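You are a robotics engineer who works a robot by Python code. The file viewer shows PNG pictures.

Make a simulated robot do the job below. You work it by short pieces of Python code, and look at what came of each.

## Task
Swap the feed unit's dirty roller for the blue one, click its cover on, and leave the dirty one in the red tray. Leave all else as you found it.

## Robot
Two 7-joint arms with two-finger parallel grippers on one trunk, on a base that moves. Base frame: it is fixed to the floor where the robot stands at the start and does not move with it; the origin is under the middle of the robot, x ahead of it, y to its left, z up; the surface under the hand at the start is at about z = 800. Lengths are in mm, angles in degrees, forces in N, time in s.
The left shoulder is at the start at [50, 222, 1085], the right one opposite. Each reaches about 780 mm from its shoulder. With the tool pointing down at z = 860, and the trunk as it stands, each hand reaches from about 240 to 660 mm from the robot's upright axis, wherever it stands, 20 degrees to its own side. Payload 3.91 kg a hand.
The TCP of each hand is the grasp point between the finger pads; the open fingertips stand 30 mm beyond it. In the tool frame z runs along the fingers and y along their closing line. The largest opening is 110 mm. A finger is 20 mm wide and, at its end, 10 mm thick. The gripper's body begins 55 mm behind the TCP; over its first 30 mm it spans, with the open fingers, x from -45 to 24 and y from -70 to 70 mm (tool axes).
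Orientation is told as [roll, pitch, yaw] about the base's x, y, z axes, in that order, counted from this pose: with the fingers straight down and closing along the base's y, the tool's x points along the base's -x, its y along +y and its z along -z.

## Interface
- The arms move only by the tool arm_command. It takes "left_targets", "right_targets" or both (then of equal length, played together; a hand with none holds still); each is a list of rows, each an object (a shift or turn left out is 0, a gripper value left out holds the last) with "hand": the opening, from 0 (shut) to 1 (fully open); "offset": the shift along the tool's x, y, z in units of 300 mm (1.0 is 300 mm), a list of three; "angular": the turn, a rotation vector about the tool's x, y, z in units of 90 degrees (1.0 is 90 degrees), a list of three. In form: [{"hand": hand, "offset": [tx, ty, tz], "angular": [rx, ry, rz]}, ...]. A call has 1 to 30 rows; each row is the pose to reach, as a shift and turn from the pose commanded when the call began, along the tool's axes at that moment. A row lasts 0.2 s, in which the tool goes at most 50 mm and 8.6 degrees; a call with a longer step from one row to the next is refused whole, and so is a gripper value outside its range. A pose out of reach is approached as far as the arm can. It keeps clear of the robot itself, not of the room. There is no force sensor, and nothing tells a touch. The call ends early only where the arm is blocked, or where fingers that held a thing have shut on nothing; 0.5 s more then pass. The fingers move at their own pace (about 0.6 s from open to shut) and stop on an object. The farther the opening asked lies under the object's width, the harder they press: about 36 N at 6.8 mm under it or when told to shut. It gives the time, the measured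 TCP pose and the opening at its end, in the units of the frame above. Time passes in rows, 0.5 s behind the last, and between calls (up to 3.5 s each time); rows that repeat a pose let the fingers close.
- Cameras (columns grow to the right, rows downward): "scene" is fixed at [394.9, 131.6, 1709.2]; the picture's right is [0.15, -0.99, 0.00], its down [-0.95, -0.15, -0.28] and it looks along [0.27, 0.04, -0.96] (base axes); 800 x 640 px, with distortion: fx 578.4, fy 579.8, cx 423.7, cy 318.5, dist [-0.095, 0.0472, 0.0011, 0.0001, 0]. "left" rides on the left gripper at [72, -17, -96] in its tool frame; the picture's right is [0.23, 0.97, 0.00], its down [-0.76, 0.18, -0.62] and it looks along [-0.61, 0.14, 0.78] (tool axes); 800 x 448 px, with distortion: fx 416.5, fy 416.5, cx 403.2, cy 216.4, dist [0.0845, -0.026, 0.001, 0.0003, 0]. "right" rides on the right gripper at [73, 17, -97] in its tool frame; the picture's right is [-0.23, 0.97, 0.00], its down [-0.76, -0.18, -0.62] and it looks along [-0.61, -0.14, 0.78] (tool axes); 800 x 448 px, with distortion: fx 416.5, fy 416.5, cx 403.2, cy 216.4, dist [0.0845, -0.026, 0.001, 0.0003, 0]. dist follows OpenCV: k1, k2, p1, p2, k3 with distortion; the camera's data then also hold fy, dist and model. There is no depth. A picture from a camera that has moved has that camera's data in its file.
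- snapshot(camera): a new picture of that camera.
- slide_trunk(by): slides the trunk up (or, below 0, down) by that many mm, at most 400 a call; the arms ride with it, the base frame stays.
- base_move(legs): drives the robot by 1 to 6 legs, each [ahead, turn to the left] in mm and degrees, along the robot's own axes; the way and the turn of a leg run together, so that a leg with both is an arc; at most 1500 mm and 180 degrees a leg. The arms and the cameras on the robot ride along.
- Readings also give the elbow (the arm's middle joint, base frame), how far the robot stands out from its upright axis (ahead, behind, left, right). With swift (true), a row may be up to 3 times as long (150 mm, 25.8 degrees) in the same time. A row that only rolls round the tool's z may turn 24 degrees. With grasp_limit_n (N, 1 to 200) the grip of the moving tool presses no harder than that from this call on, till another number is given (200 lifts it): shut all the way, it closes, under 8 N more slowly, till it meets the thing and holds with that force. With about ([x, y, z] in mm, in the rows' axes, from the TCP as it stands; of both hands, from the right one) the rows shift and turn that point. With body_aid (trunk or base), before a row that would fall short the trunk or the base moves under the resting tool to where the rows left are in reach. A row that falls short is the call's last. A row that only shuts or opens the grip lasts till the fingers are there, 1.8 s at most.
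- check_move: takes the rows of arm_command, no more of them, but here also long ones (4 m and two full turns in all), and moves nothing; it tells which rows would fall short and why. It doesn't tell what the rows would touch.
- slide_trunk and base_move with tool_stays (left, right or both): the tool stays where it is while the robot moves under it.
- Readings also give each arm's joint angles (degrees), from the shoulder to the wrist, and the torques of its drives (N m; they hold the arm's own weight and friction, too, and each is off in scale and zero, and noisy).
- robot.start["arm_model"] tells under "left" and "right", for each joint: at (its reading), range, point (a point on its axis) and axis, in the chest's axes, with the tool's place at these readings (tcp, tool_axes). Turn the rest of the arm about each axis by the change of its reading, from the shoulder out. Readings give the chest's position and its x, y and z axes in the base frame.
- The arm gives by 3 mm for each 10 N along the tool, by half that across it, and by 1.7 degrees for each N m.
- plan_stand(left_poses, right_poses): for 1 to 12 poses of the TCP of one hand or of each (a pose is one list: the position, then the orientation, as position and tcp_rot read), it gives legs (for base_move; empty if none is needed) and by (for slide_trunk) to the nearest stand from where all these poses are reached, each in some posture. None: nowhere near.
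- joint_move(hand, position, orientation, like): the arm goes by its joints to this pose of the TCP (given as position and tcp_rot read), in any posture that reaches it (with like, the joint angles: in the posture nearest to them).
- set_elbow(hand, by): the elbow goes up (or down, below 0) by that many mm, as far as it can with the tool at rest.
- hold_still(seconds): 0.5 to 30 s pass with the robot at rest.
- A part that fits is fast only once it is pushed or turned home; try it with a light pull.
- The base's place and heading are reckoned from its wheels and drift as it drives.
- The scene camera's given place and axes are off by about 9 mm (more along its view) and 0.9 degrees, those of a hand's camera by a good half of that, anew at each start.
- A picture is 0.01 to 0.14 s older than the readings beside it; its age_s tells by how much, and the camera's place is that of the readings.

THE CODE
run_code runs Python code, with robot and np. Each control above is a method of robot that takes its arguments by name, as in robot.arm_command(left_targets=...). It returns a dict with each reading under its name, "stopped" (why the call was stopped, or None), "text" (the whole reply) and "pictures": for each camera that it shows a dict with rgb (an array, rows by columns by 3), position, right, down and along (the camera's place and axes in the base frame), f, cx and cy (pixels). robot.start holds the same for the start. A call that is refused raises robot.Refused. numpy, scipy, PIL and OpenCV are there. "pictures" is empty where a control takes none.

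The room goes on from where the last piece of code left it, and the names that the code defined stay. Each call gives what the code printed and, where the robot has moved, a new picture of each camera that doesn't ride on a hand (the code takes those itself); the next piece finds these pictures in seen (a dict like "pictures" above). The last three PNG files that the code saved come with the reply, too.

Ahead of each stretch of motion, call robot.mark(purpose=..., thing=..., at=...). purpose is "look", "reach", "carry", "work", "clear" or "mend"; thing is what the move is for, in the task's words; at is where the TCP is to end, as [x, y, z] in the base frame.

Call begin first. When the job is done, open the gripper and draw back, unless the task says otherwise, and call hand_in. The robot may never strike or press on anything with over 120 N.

Request:
begin()

```text
The code runs in /workdir/runs/start0.
clock: 0.0
left_position: [381.3, 268.0, 1023.7]
left_tcp_rot: [0.0, 0.0, 0.0]
left_opening: 110.0
left_joint angles: [92.9, 60.7, -67.5, 112.7, -78.4, 112.3, -125.4]
left_joint torques: [10.85, -0.25, 7.21, -0.73, 0.04, 0.01, -0.02]
left_elbow: [209.6, 472.4, 1099.0]
right_position: [469.0, -98.0, 1073.9]
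right_tcp_rot: [0.0, 0.0, 0.0]
right_opening: 110.0
right_joint angles: [100.1, 22.1, -70.1, 80.2, -84.1, 114.8, -118.9]
right_joint torques: [12.63, -0.26, 6.23, -0.23, 0.1, 0.21, 0.11]
right_elbow: [328.4, -317.8, 1141.0]
trunk travel left (down, up): [-327.0, 156.0]
robot x, y, heading: [1.0, 0.9, 0.1]
stands out: [517.0, 293.0, 541.0, 388.0]
chest position: [0.7, 0.1, 1085.7]
chest axes: [[1.0, 0.0, 0.0], [0.0, 1.0, 0.0], [0.0, 0.0, 1.0]]
at 0 s; pictures: scene
```

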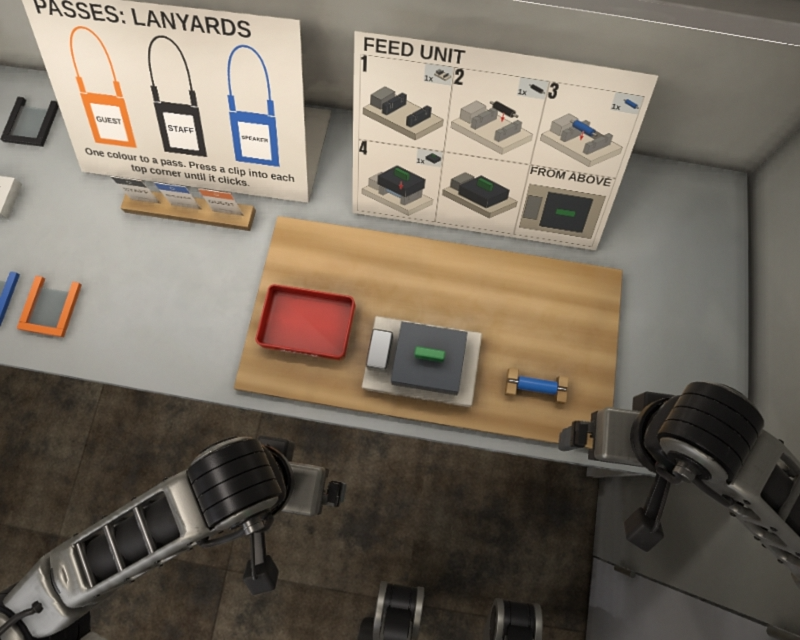

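```python
from PIL import Image
import cv2
print(robot.start.keys())
print(robot.start['text'])
p=robot.start['pictures']['scene']
print({k:v for k,v in p.items() if k!='rgb'})
def crop(p,box,s,name):
    im=Image.fromarray(p['rgb']).crop(box); im=im.resize((im.width*s,im.height*s),Image.BICUBIC); im.save(name)
crop(p,(340,20,670,260),4,'a.png')
crop(p,(340,290,600,430),5,'b.png')
print(robot.start['arm_model'])
```

```text
dict_keys(['stopped', 'text', 'clock', 'left_position', 'left_tcp_rot', 'left_opening', 'left_joint angles', 'left_joint torques', 'left_elbow', 'right_position', 'right_tcp_rot', 'right_opening', 'right_joint angles', 'right_joint torques', 'right_elbow', 'trunk travel left (down, up)', 'robot x, y, heading', 'stands out', 'chest position', 'chest axes', 'pictures', 'arm_model'])
clock: 0.0
left_position: [381.3, 268.0, 1023.7]
left_tcp_rot: [0.0, 0.0, 0.0]
left_opening: 110.0
left_joint angles: [92.9, 60.7, -67.5, 112.7, -78.4, 112.3, -125.4]
left_joint torques: [10.85, -0.25, 7.21, -0.73, 0.04, 0.01, -0.02]
left_elbow: [209.6, 472.4, 1099.0]
right_position: [469.0, -98.0, 1073.9]
right_tcp_rot: [0.0, 0.0, 0.0]
right_opening: 110.0
right_joint angles: [100.1, 22.1, -70.1, 80.2, -84.1, 114.8, -118.9]
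right_joint torques: [12.63, -0.26, 6.23, -0.23, 0.1, 0.21, 0.11]
right_elbow: [328.4, -317.8, 1141.0]
trunk travel left (down, up): [-327.0, 156.0]
robot x, y, heading: [1.0, 0.9, 0.1]
stands out: [517.0, 293.0, 541.0, 388.0]
chest position: [0.7, 0.1, 1085.7]
chest axes: [[1.0, 0.0, 0.0], [0.0, 1.0, 0.0], [0.0, 0.0, 1.0]]
{'position': array([ 394.9,  131.6, 1709.2]), 'right': array([ 0.1543, -0.988 ,  0.    ]), 'down': array([-0.9493, -0.1482, -0.2772]), 'along': array([ 0.2738,  0.0428, -0.9608]), 'f': 578.4, 'cx': 423.7, 'cy': 318.5, 'fy': 579.8, 'dist': array([-0.095 ,  0.0472,  0.0011,  0.0001,  0.    ]), 'model': 'radial', 'age_s': 0.11}
{'left': {'at': [92.92, 60.67, -67.53, 112.68, -78.37, 112.33, -125.37], 'range': [[-66.0, 170.0], [-23.0, 147.0], [-147.0, 147.0], [2.0, 144.0], [-164.0, 164.0], [-115.0, 115.0], [-172.0, 172.0]], 'point': [[50.0, 157.8, 0.0], [50.0, 222.2, 0.0], [93.7, 300.1, 2.2], [211.3, 472.6, 15.9], [275.7, 415.8, 54.7], [380.7, 268.2, 129.2], [380.7, 268.1, 74.2]], 'axis': [[0.0, -1.0, 0.0], [-0.051, 0.0, 0.9987], [-0.4892, -0.8718, -0.025], [0.3799, -0.1872, -0.9059], [-0.5358, 0.7538, -0.3805], [0.8152, 0.5792, -0.0004], [0.0, 0.0007, 1.0]], 'slides': [False, False, False, False, False, False, False], 'tcp': [380.7, 268.0, -60.8], 'tool_axes': [[-1.0, -0.0004, 0.0], [-0.0004, 1.0, -0.0007], [0.0, -0.0007, -1.0]]}, 'right': {'at': [100.13, 22.14, -70.09, 80.24, -84.1, 114.79, -118.94], 'range': [[-66.0, 170.0], [-23.0, 147.0], [-147.0, 147.0], [2.0, 144.0], [-164.0, 164.0], [-115.0, 115.0], [-172.0, 172.0]], 'point': [[50.0, -157.8, 0.0], [50.0, -222.2, 0.0], [131.4, -255.9, 14.6], [327.1, -317.0, 56.5], [384.6, -254.1, 97.0], [470.6, -98.6, 179.1], [470.6, -98.5, 124.1]], 'axis': [[0.0, -1.0, 0.0], [0.1759, 0.0, -0.9844], [0.9118, -0.3768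, 0.163], [-0.2918, -0.3155, 0.903], [0.4393, 0.7944, 0.4195], [-0.8752, 0.4838, 0.0002], [-0.0001, 0.0003, -1.0]], 'slides': [False, False, False, False, False, False, False], 'tcp': [470.6, -98.5, -10.9], 'tool_axes': [[-1.0, 0.0, 0.0001], [0.0, 1.0, 0.0003], [-0.0001, 0.0003, -1.0]]}}
at 0 s; pictures: a.png, b.png
```

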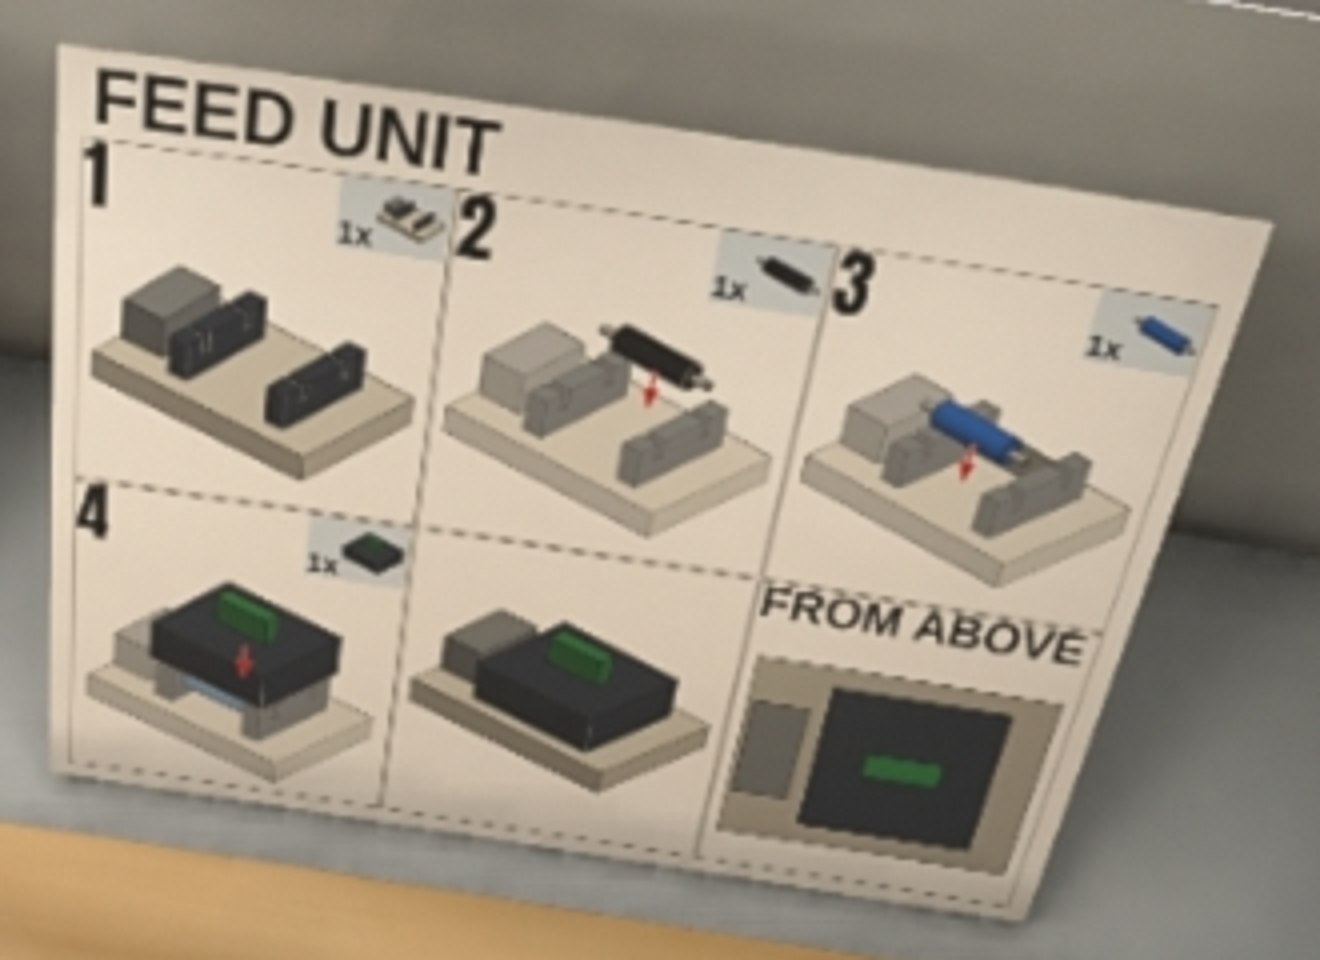

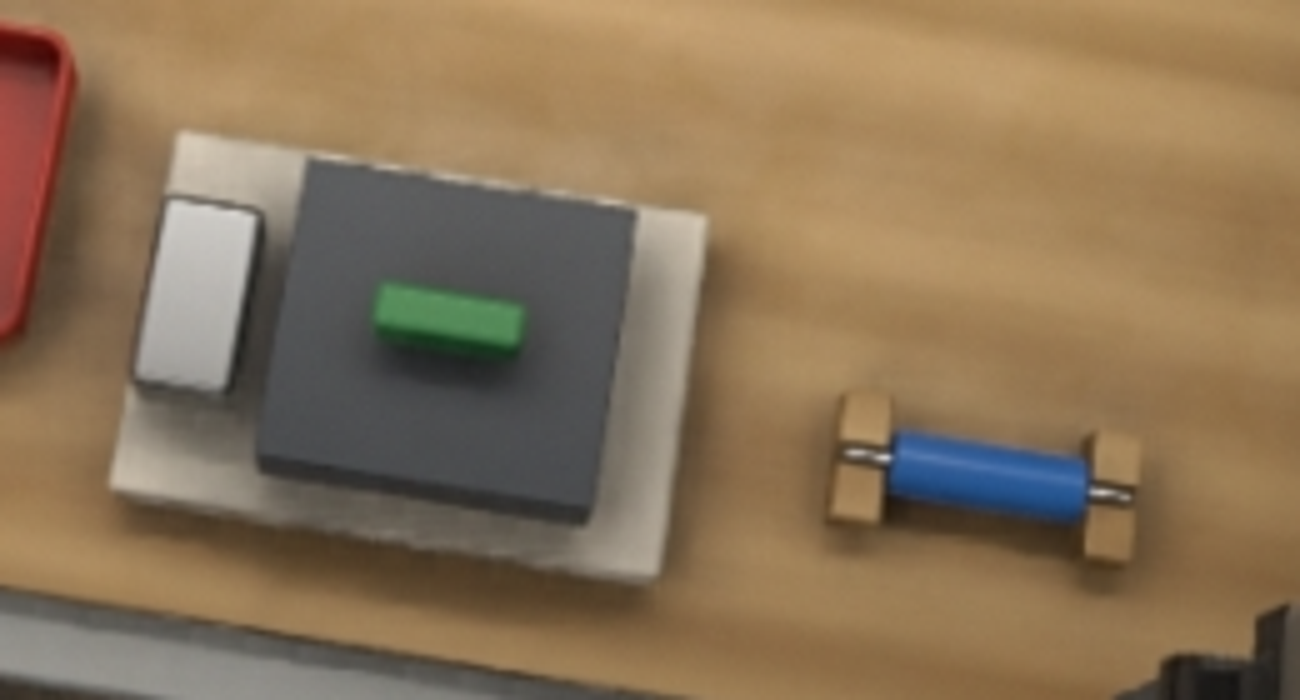

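```python
S0=robot.start['pictures']['scene']
r=robot.snapshot(camera='left'); L0=r['pictures']['left']
r=robot.snapshot(camera='right'); R0=r['pictures']['right']
for q in (L0,R0): print({k:v for k,v in q.items() if k!='rgb'})
crop(L0,(0,0,800,448),2,'a.png');crop(R0,(0,0,800,448),2,'b.png')
```

```text
{'position': array([ 308.7,  249.5, 1119. ]), 'right': array([-2.278e-01,  9.737e-01, -4.000e-04]), 'down': array([0.7621, 0.1784, 0.6224]), 'along': array([ 0.606 ,  0.1415, -0.7828]), 'f': 416.5, 'cx': 403.2, 'cy': 216.4, 'fy': 416.5, 'dist': array([ 0.0845, -0.026 ,  0.001 ,  0.0003,  0.    ]), 'model': 'radial', 'age_s': 0.106}
{'position': array([ 396.1,  -80.5, 1169.9]), 'right': array([ 2.266e-01,  9.740e-01, -7.000e-04]), 'down': array([ 0.7618, -0.1768,  0.6232]), 'along': array([ 0.6069, -0.1417, -0.7821]), 'f': 416.5, 'cx': 403.2, 'cy': 216.4, 'fy': 416.5, 'dist': array([ 0.0845, -0.026 ,  0.001 ,  0.0003,  0.    ]), 'model': 'radial', 'age_s': 0.13}
at 0 s; pictures: a.png, b.png
```

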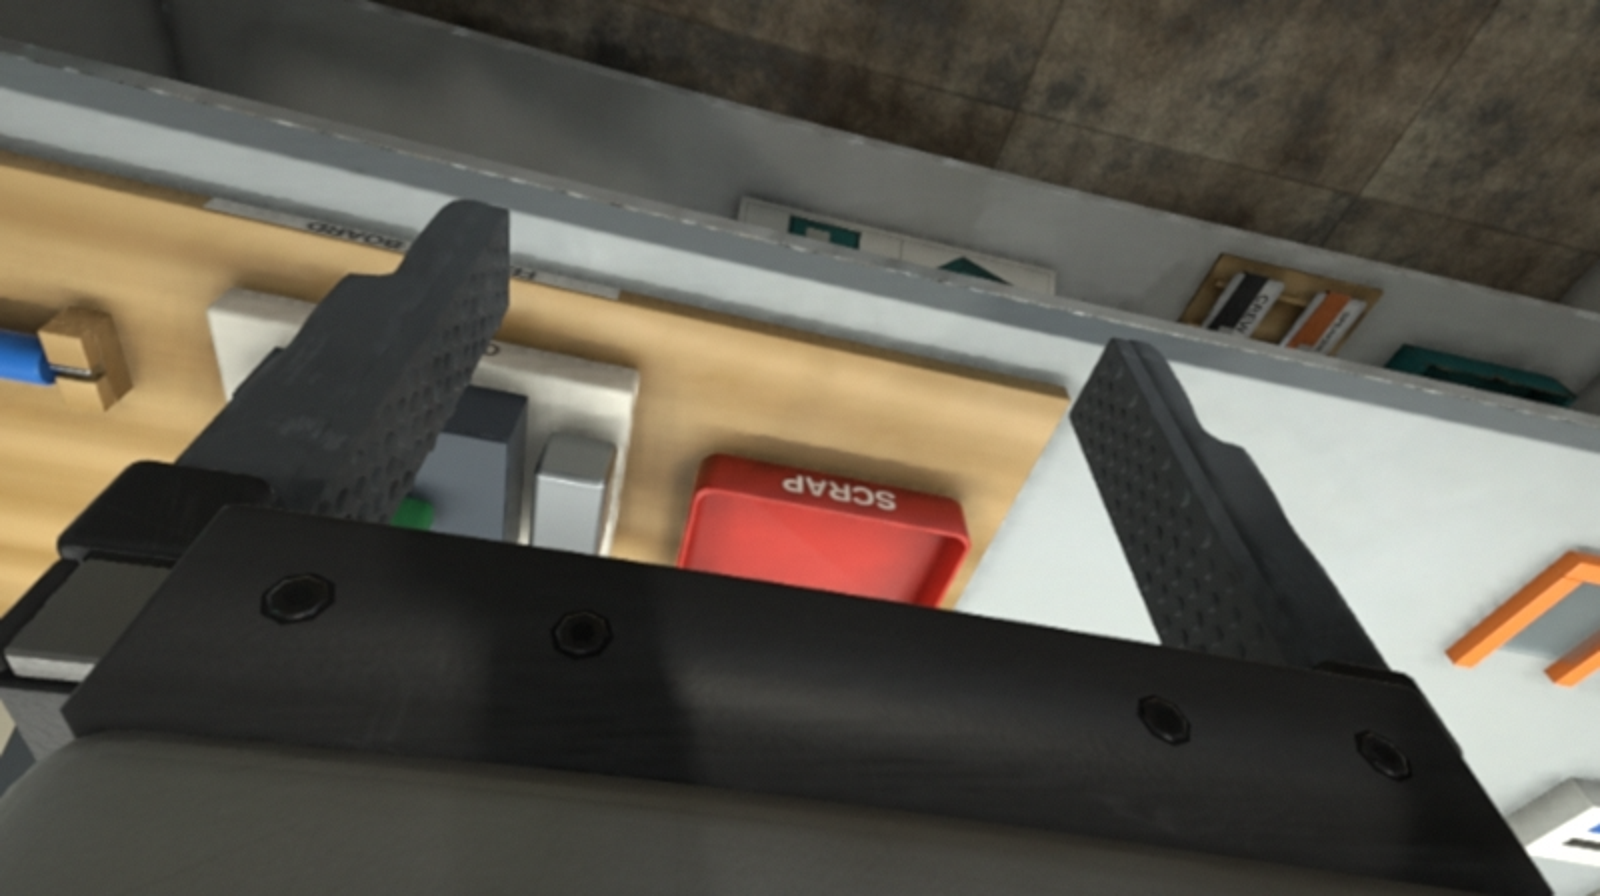

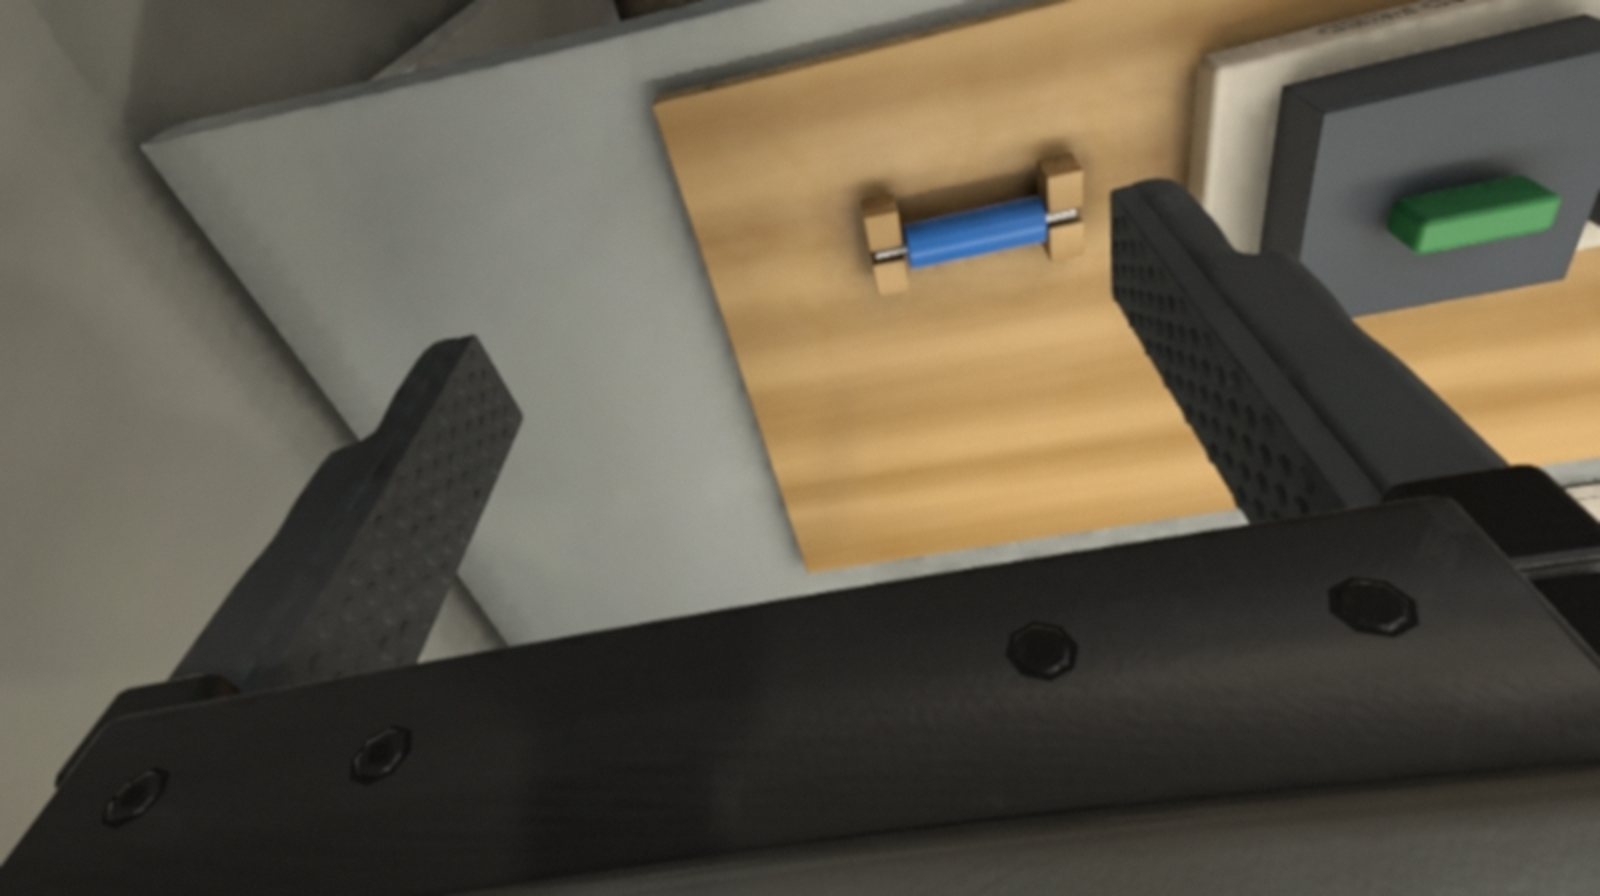

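```python
from PIL import ImageDraw
from scipy.spatial.transform import Rotation as Rot
def K(p): return np.array([[p['f'],0,p['cx']],[0,p.get('fy',p['f']),p['cy']],[0,0,1.]])
def Rc(p):
    M=np.array([p['right'],p['down'],p['along']]).T
    u,s,vt=np.linalg.svd(M); return u@vt
def ray(p,uv):
    n=cv2.undistortPointsIter(np.array([[uv]],float),K(p),np.array(p['dist']),None,None,(3,100,1e-9))[0,0]
    d=Rc(p)@np.array([n[0],n[1],1]); return np.array(p['position'],float),d/np.linalg.norm(d)
def atz(p,uv,z):
    o,d=ray(p,uv); return o+d*(z-o[2])/d[2]
def proj(p,X):
    X=np.atleast_2d(np.array(X,float)); Y=(X-p['position'])@Rc(p)
    return cv2.projectPoints(Y,np.zeros(3),np.zeros(3),K(p),np.array(p['dist']))[0][:,0]
def tri(*obs):
    A=np.zeros((3,3));b=np.zeros(3);rs=[ray(*o) for o in obs]
    for o,d in rs:
        M=np.eye(3)-np.outer(d,d);A+=M;b+=M@o
    X=np.linalg.solve(A,b)
    return X.round(1),[round(float(np.linalg.norm(np.cross(X-o,d))),1) for o,d in rs]
def zoom(p,box,s,name,step=10,pts=None,gain=1.0,gamma=1.0,lines=None):
    a=p['rgb'].astype(float)/255
    a=(np.clip(a*gain,0,1)**gamma*255).astype(np.uint8)
    im=Image.fromarray(a).crop(box); im=im.resize((im.width*s,im.height*s),Image.BICUBIC)
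    d=ImageDraw.Draw(im)
    f=lambda u,v:((u-box[0]+.5)*s,(v-box[1]+.5)*s)
    for u in range((box[0]//step+1)*step,box[2],step):
        x=f(u,0)[0]; d.line([x,0,x,8],fill='yellow'); d.text((x-8,10),str(u),fill='yellow')
        for v in range((box[1]//step+1)*step,box[3],step):
            x,y=f(u,v); d.ellipse([x-1,y-1,x+1,y+1],fill='cyan')
    for v in range((box[1]//step+1)*step,box[3],step):
        y=f(0,v)[1]; d.line([0,y,8,y],fill='yellow'); d.text((10,y-5),str(v),fill='yellow')
    if pts is not None:
        for u,v in proj(p,pts):
            x,y=f(u,v); d.line([x-5,y,x+5,y],fill='magenta'); d.line([x,y-5,x,y+5],fill='magenta')
    if lines is not None:
        for a_,b_ in lines:
            q=proj(p,np.linspace(a_,b_,8)); d.line([f(*w) for w in q],fill='magenta')
    im.save(name)
zoom(S0,(350,305,490,415),9,'a.png')
zoom(R0,(580,0,800,180),6,'b.png')
zoom(L0,(0,120,340,300),4,'c.png',step=20)
```

```text
at 0 s; pictures: a.png, b.png, c.png
```

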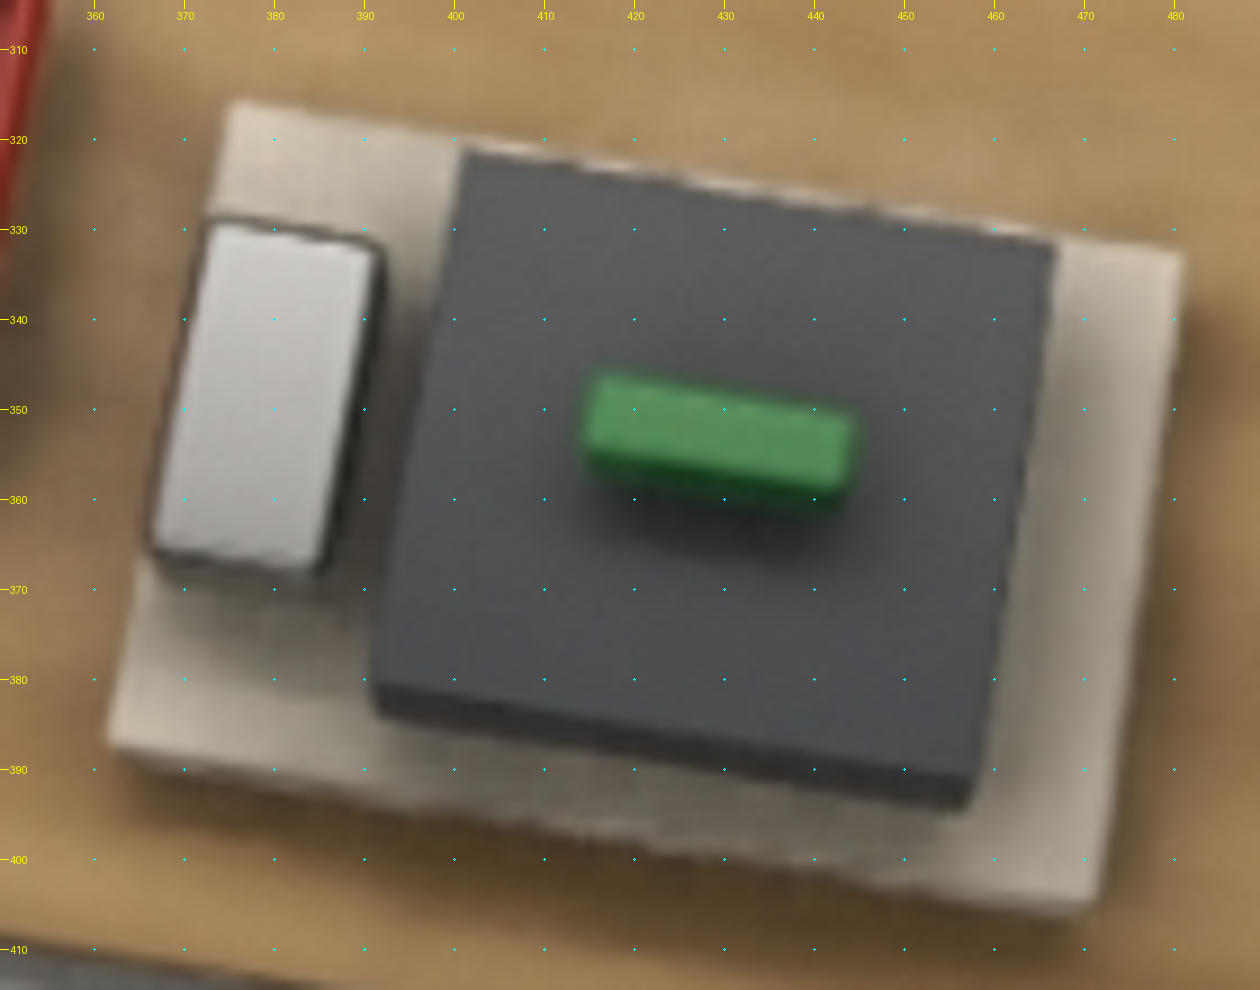

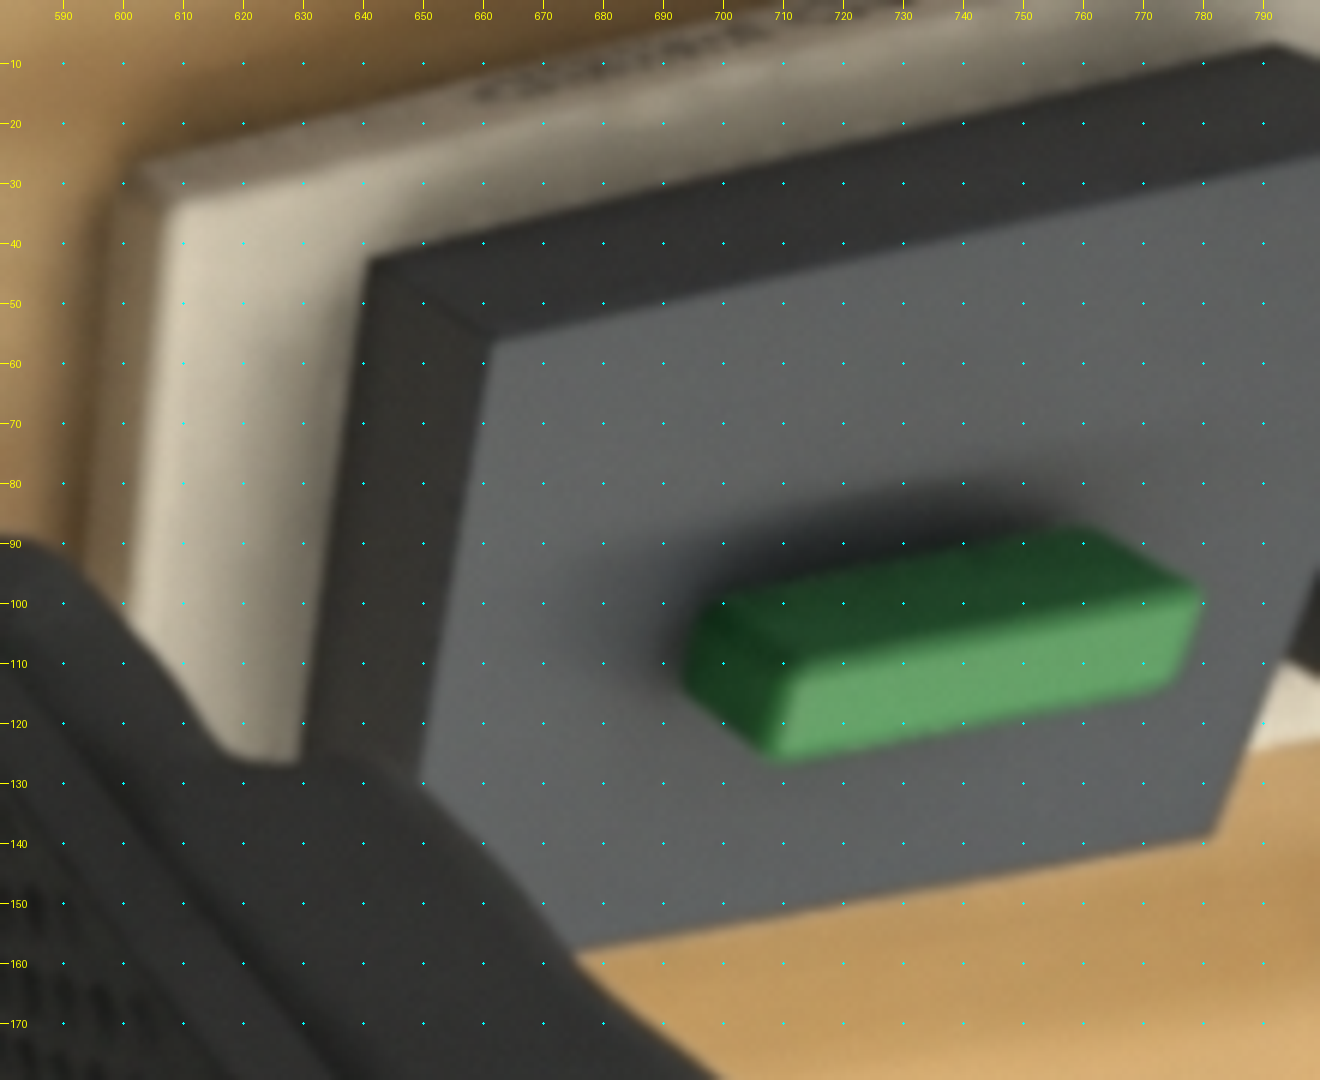

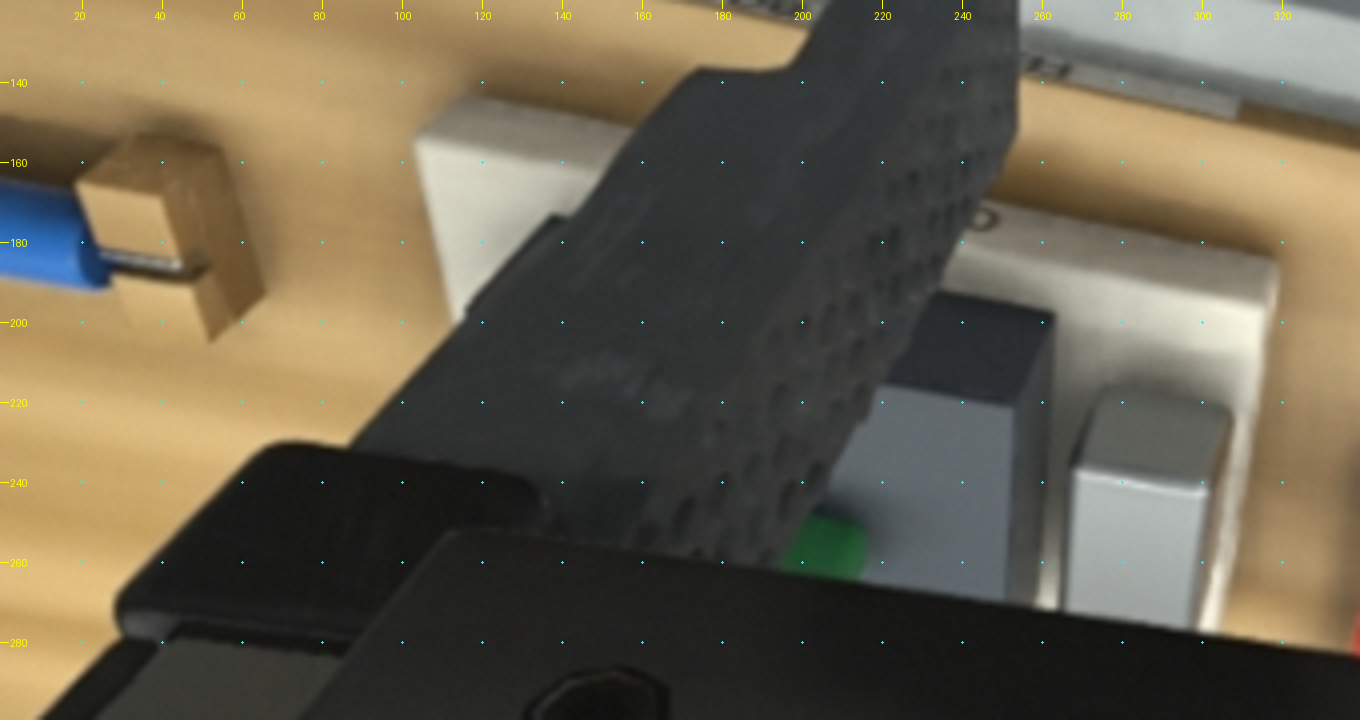

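```python
print('base top near right',tri((S0,(471.5,404.5)),(R0,(607.5,33.5)),(L0,(103,155))),tri((R0,(607.5,33.5)),(L0,(103,155))))
print('base bottom near right',tri((R0,(600,27)),(L0,(115,143))))
print('base top near left',tri((S0,(361.3,387)),(L0,(316.5,196))))
print('cover top near right',tri((S0,(458.7,390.7)),(R0,(661.5,56.5))))
print('cover top far left',tri((S0,(400.8,321.2)),(R0,(782,138.7))))
print('cover top near left',tri((S0,(390.6,380)),(L0,(252.7,221))))
print('cover bottom near left',tri((R0,(792.5,6.5)),(L0,(263.5,198))))
print('handle top FR',tri((S0,(444.6,350.3)),(R0,(707.5,127))))
print('handle top NL',tri((S0,(414,354.7)),(R0,(780.5,97.5))))
print('board corner', tri((S0,(621,269)),(R0,(404.5,286))), tri((S0,(235,388)),(L0,(535,199))))
zoom(S0,(495,355,585,415),12,'a.png')
zoom(R0,(420,65,555,160),9,'b.png')
```

```text
base top near right (array([527.5,  63.5, 819.3]), [14.2, 10.3, 7.1]) (array([530.9,  55. , 817.6]), [3.9, 3.9])
base bottom near right (array([530.3,  55.1, 800. ]), [3.4, 3.4])
base top near left (array([516.3, 236. , 851.2]), [10.2, 10.2])
cover top near right (array([548. ,  96.7, 821. ]), [6.7, 6.7])
cover top far left (array([642.6, 201.8, 829.4]), [7.9, 7.9])
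cover top near left (array([528.6, 193.7, 879.3]), [8.8, 8.8])
cover bottom near left (array([541.7, 179.5, 823.1]), [3.2, 3.2])
handle top FR (array([601.7, 126.3, 850.5]), [8.0, 8.0])
handle top NL (array([587.9, 171.9, 850.8]), [7.7, 7.7])
board corner (array([ 797.4, -160.5,  794.2]), [12.9, 12.9]) (array([497.1, 432.6, 812.1]), [15.4, 15.4])
at 0 s; pictures: a.png, b.png
```

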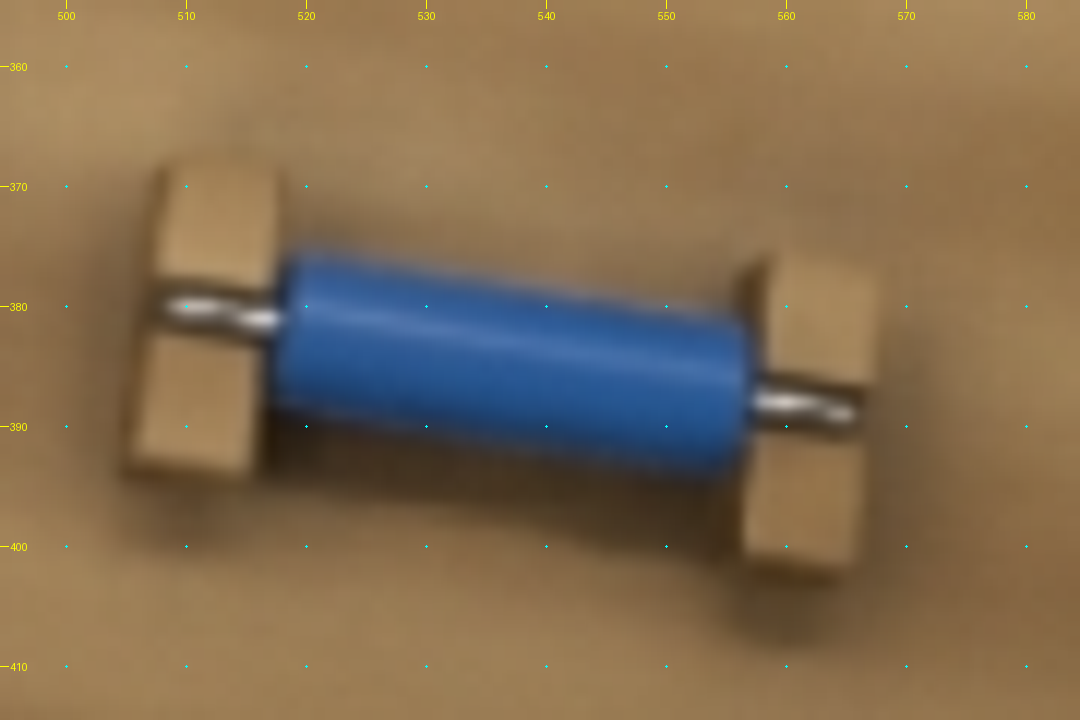

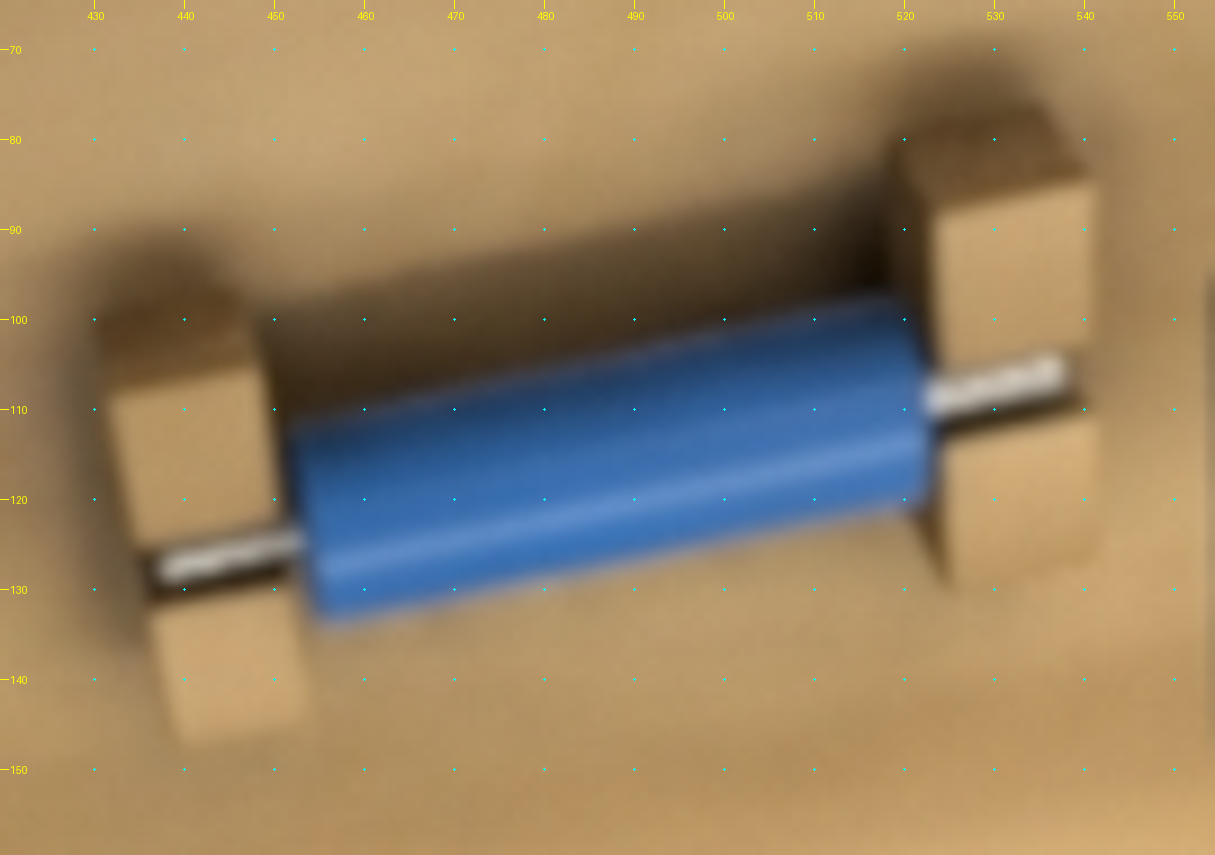

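```python
R00=np.diag([-1.,1,-1])
def RT(rpy): return Rot.from_euler('xyz',rpy,degrees=True).as_matrix()@R00
cmd={'left':[np.array(robot.start['left_position'],float),RT([0,0,0])],'right':[np.array(robot.start['right_position'],float),RT([0,0,0])]}
def row(h,P,R,g=None):
    P0,R0_=cmd[h]
    d={'offset':(R0_.T@(np.array(P,float)-P0)/300).tolist(),'angular':(Rot.from_matrix(R0_.T@R).as_rotvec(degrees=True)/90).tolist()}
    if g is not None: d['hand']=float(g)
    return d
for P in ([585,135,950],[585,135,870],[610,135,850],[560,-35,845],[560,-35,930],[600,320,850],[540,510,850],[540,510,930]):
    r=robot.check_move(left_targets=[row('left',P,RT([0,0,90]))]); print(P,r['text'])
zoom(L0,(170,85,290,215),8,'a.png',gamma=.6)
zoom(L0,(515,155,645,285),8,'b.png',gamma=.6)
zoom(S0,(230,420,370,600),6,'c.png',gamma=.6)
```

```text
[585, 135, 950] every row is in reach
[585, 135, 870] every row is in reach
[610, 135, 850] every row is in reach
[560, -35, 845] every row is in reach
[560, -35, 930] every row is in reach
[600, 320, 850] every row is in reach
[540, 510, 850] every row is in reach
[540, 510, 930] every row is in reach
at 0 s; pictures: scene, a.png, b.png, c.png
```

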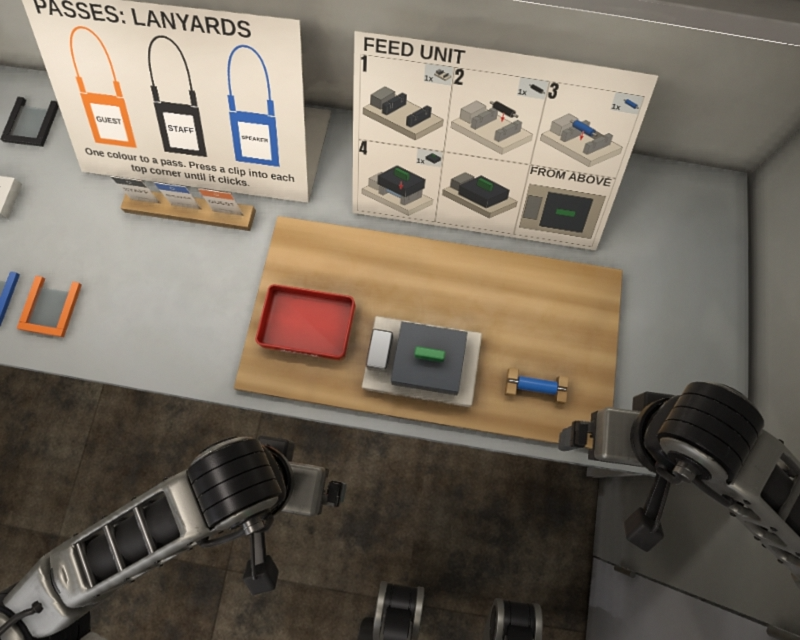

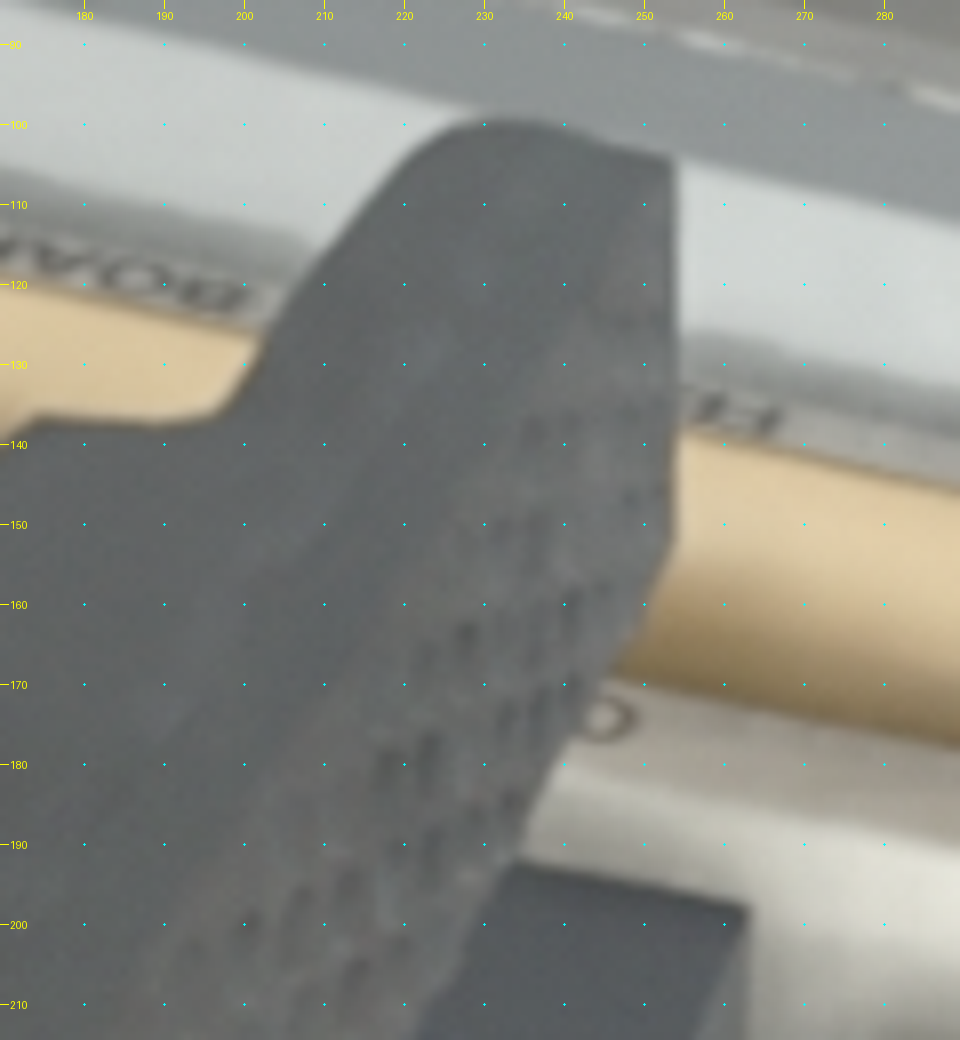

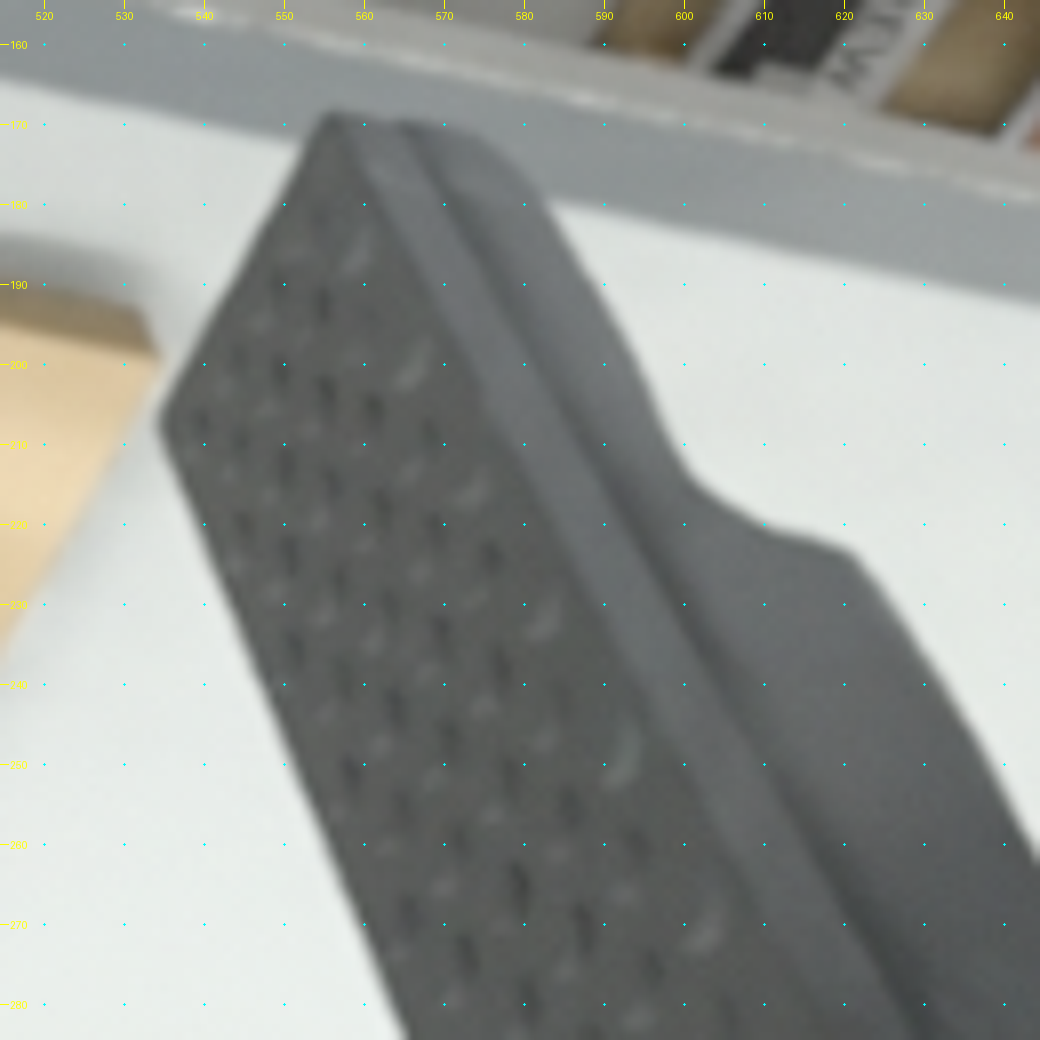

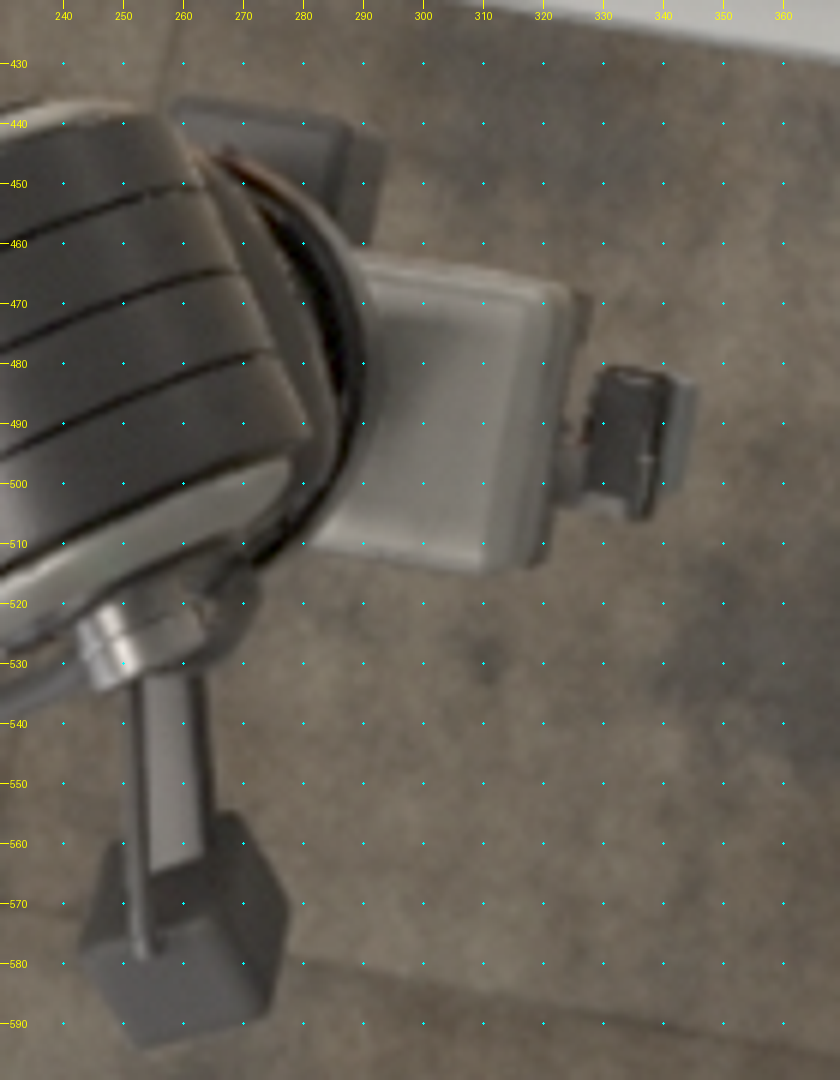

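```python
from scipy.optimize import least_squares
print(robot.plan_stand(left_poses=[[585,135,930,0,0,90],[610,135,850,0,0,90],[560,-35,845,0,0,90],[600,320,850,0,0,90]],right_poses=[[595,145,950,0,0,-90],[595,145,860,0,0,-90]]))
for uv in [(598,480),(593,560),(589,635)]: print('wall foot',atz(S0,uv,0).round())
print('table corner',atz(R0,(71,73),790).round(),atz(S0,(748,172),790).round(), atz(S0,(300,420),790).round())
zoom(S0,(330,380,800,640),3,'a.png',step=50,gamma=.6)
zoom(R0,(150,150,280,260),8,'b.png',gamma=.6)
zoom(R0,(535,75,655,185),8,'c.png',gamma=.6)
```

```text
{'stopped': None, 'text': 'legs: [[0.0, 18.4], [237.2, 0.0], [0.0, -18.4]]\nby: 0.0', 'legs': [[0.0, 18.4], [237.2, 0.0], [0.0, -18.4]], 'by': 0.0, 'pictures': {}}
wall foot [ 482. -364.    0.]
wall foot [ 262. -369.    0.]
wall foot [  67. -376.    0.]
table corner [ 466. -399.  790.] [1027. -376.  790.] [462. 340. 790.]
at 0 s; pictures: scene, a.png, b.png, c.png
```

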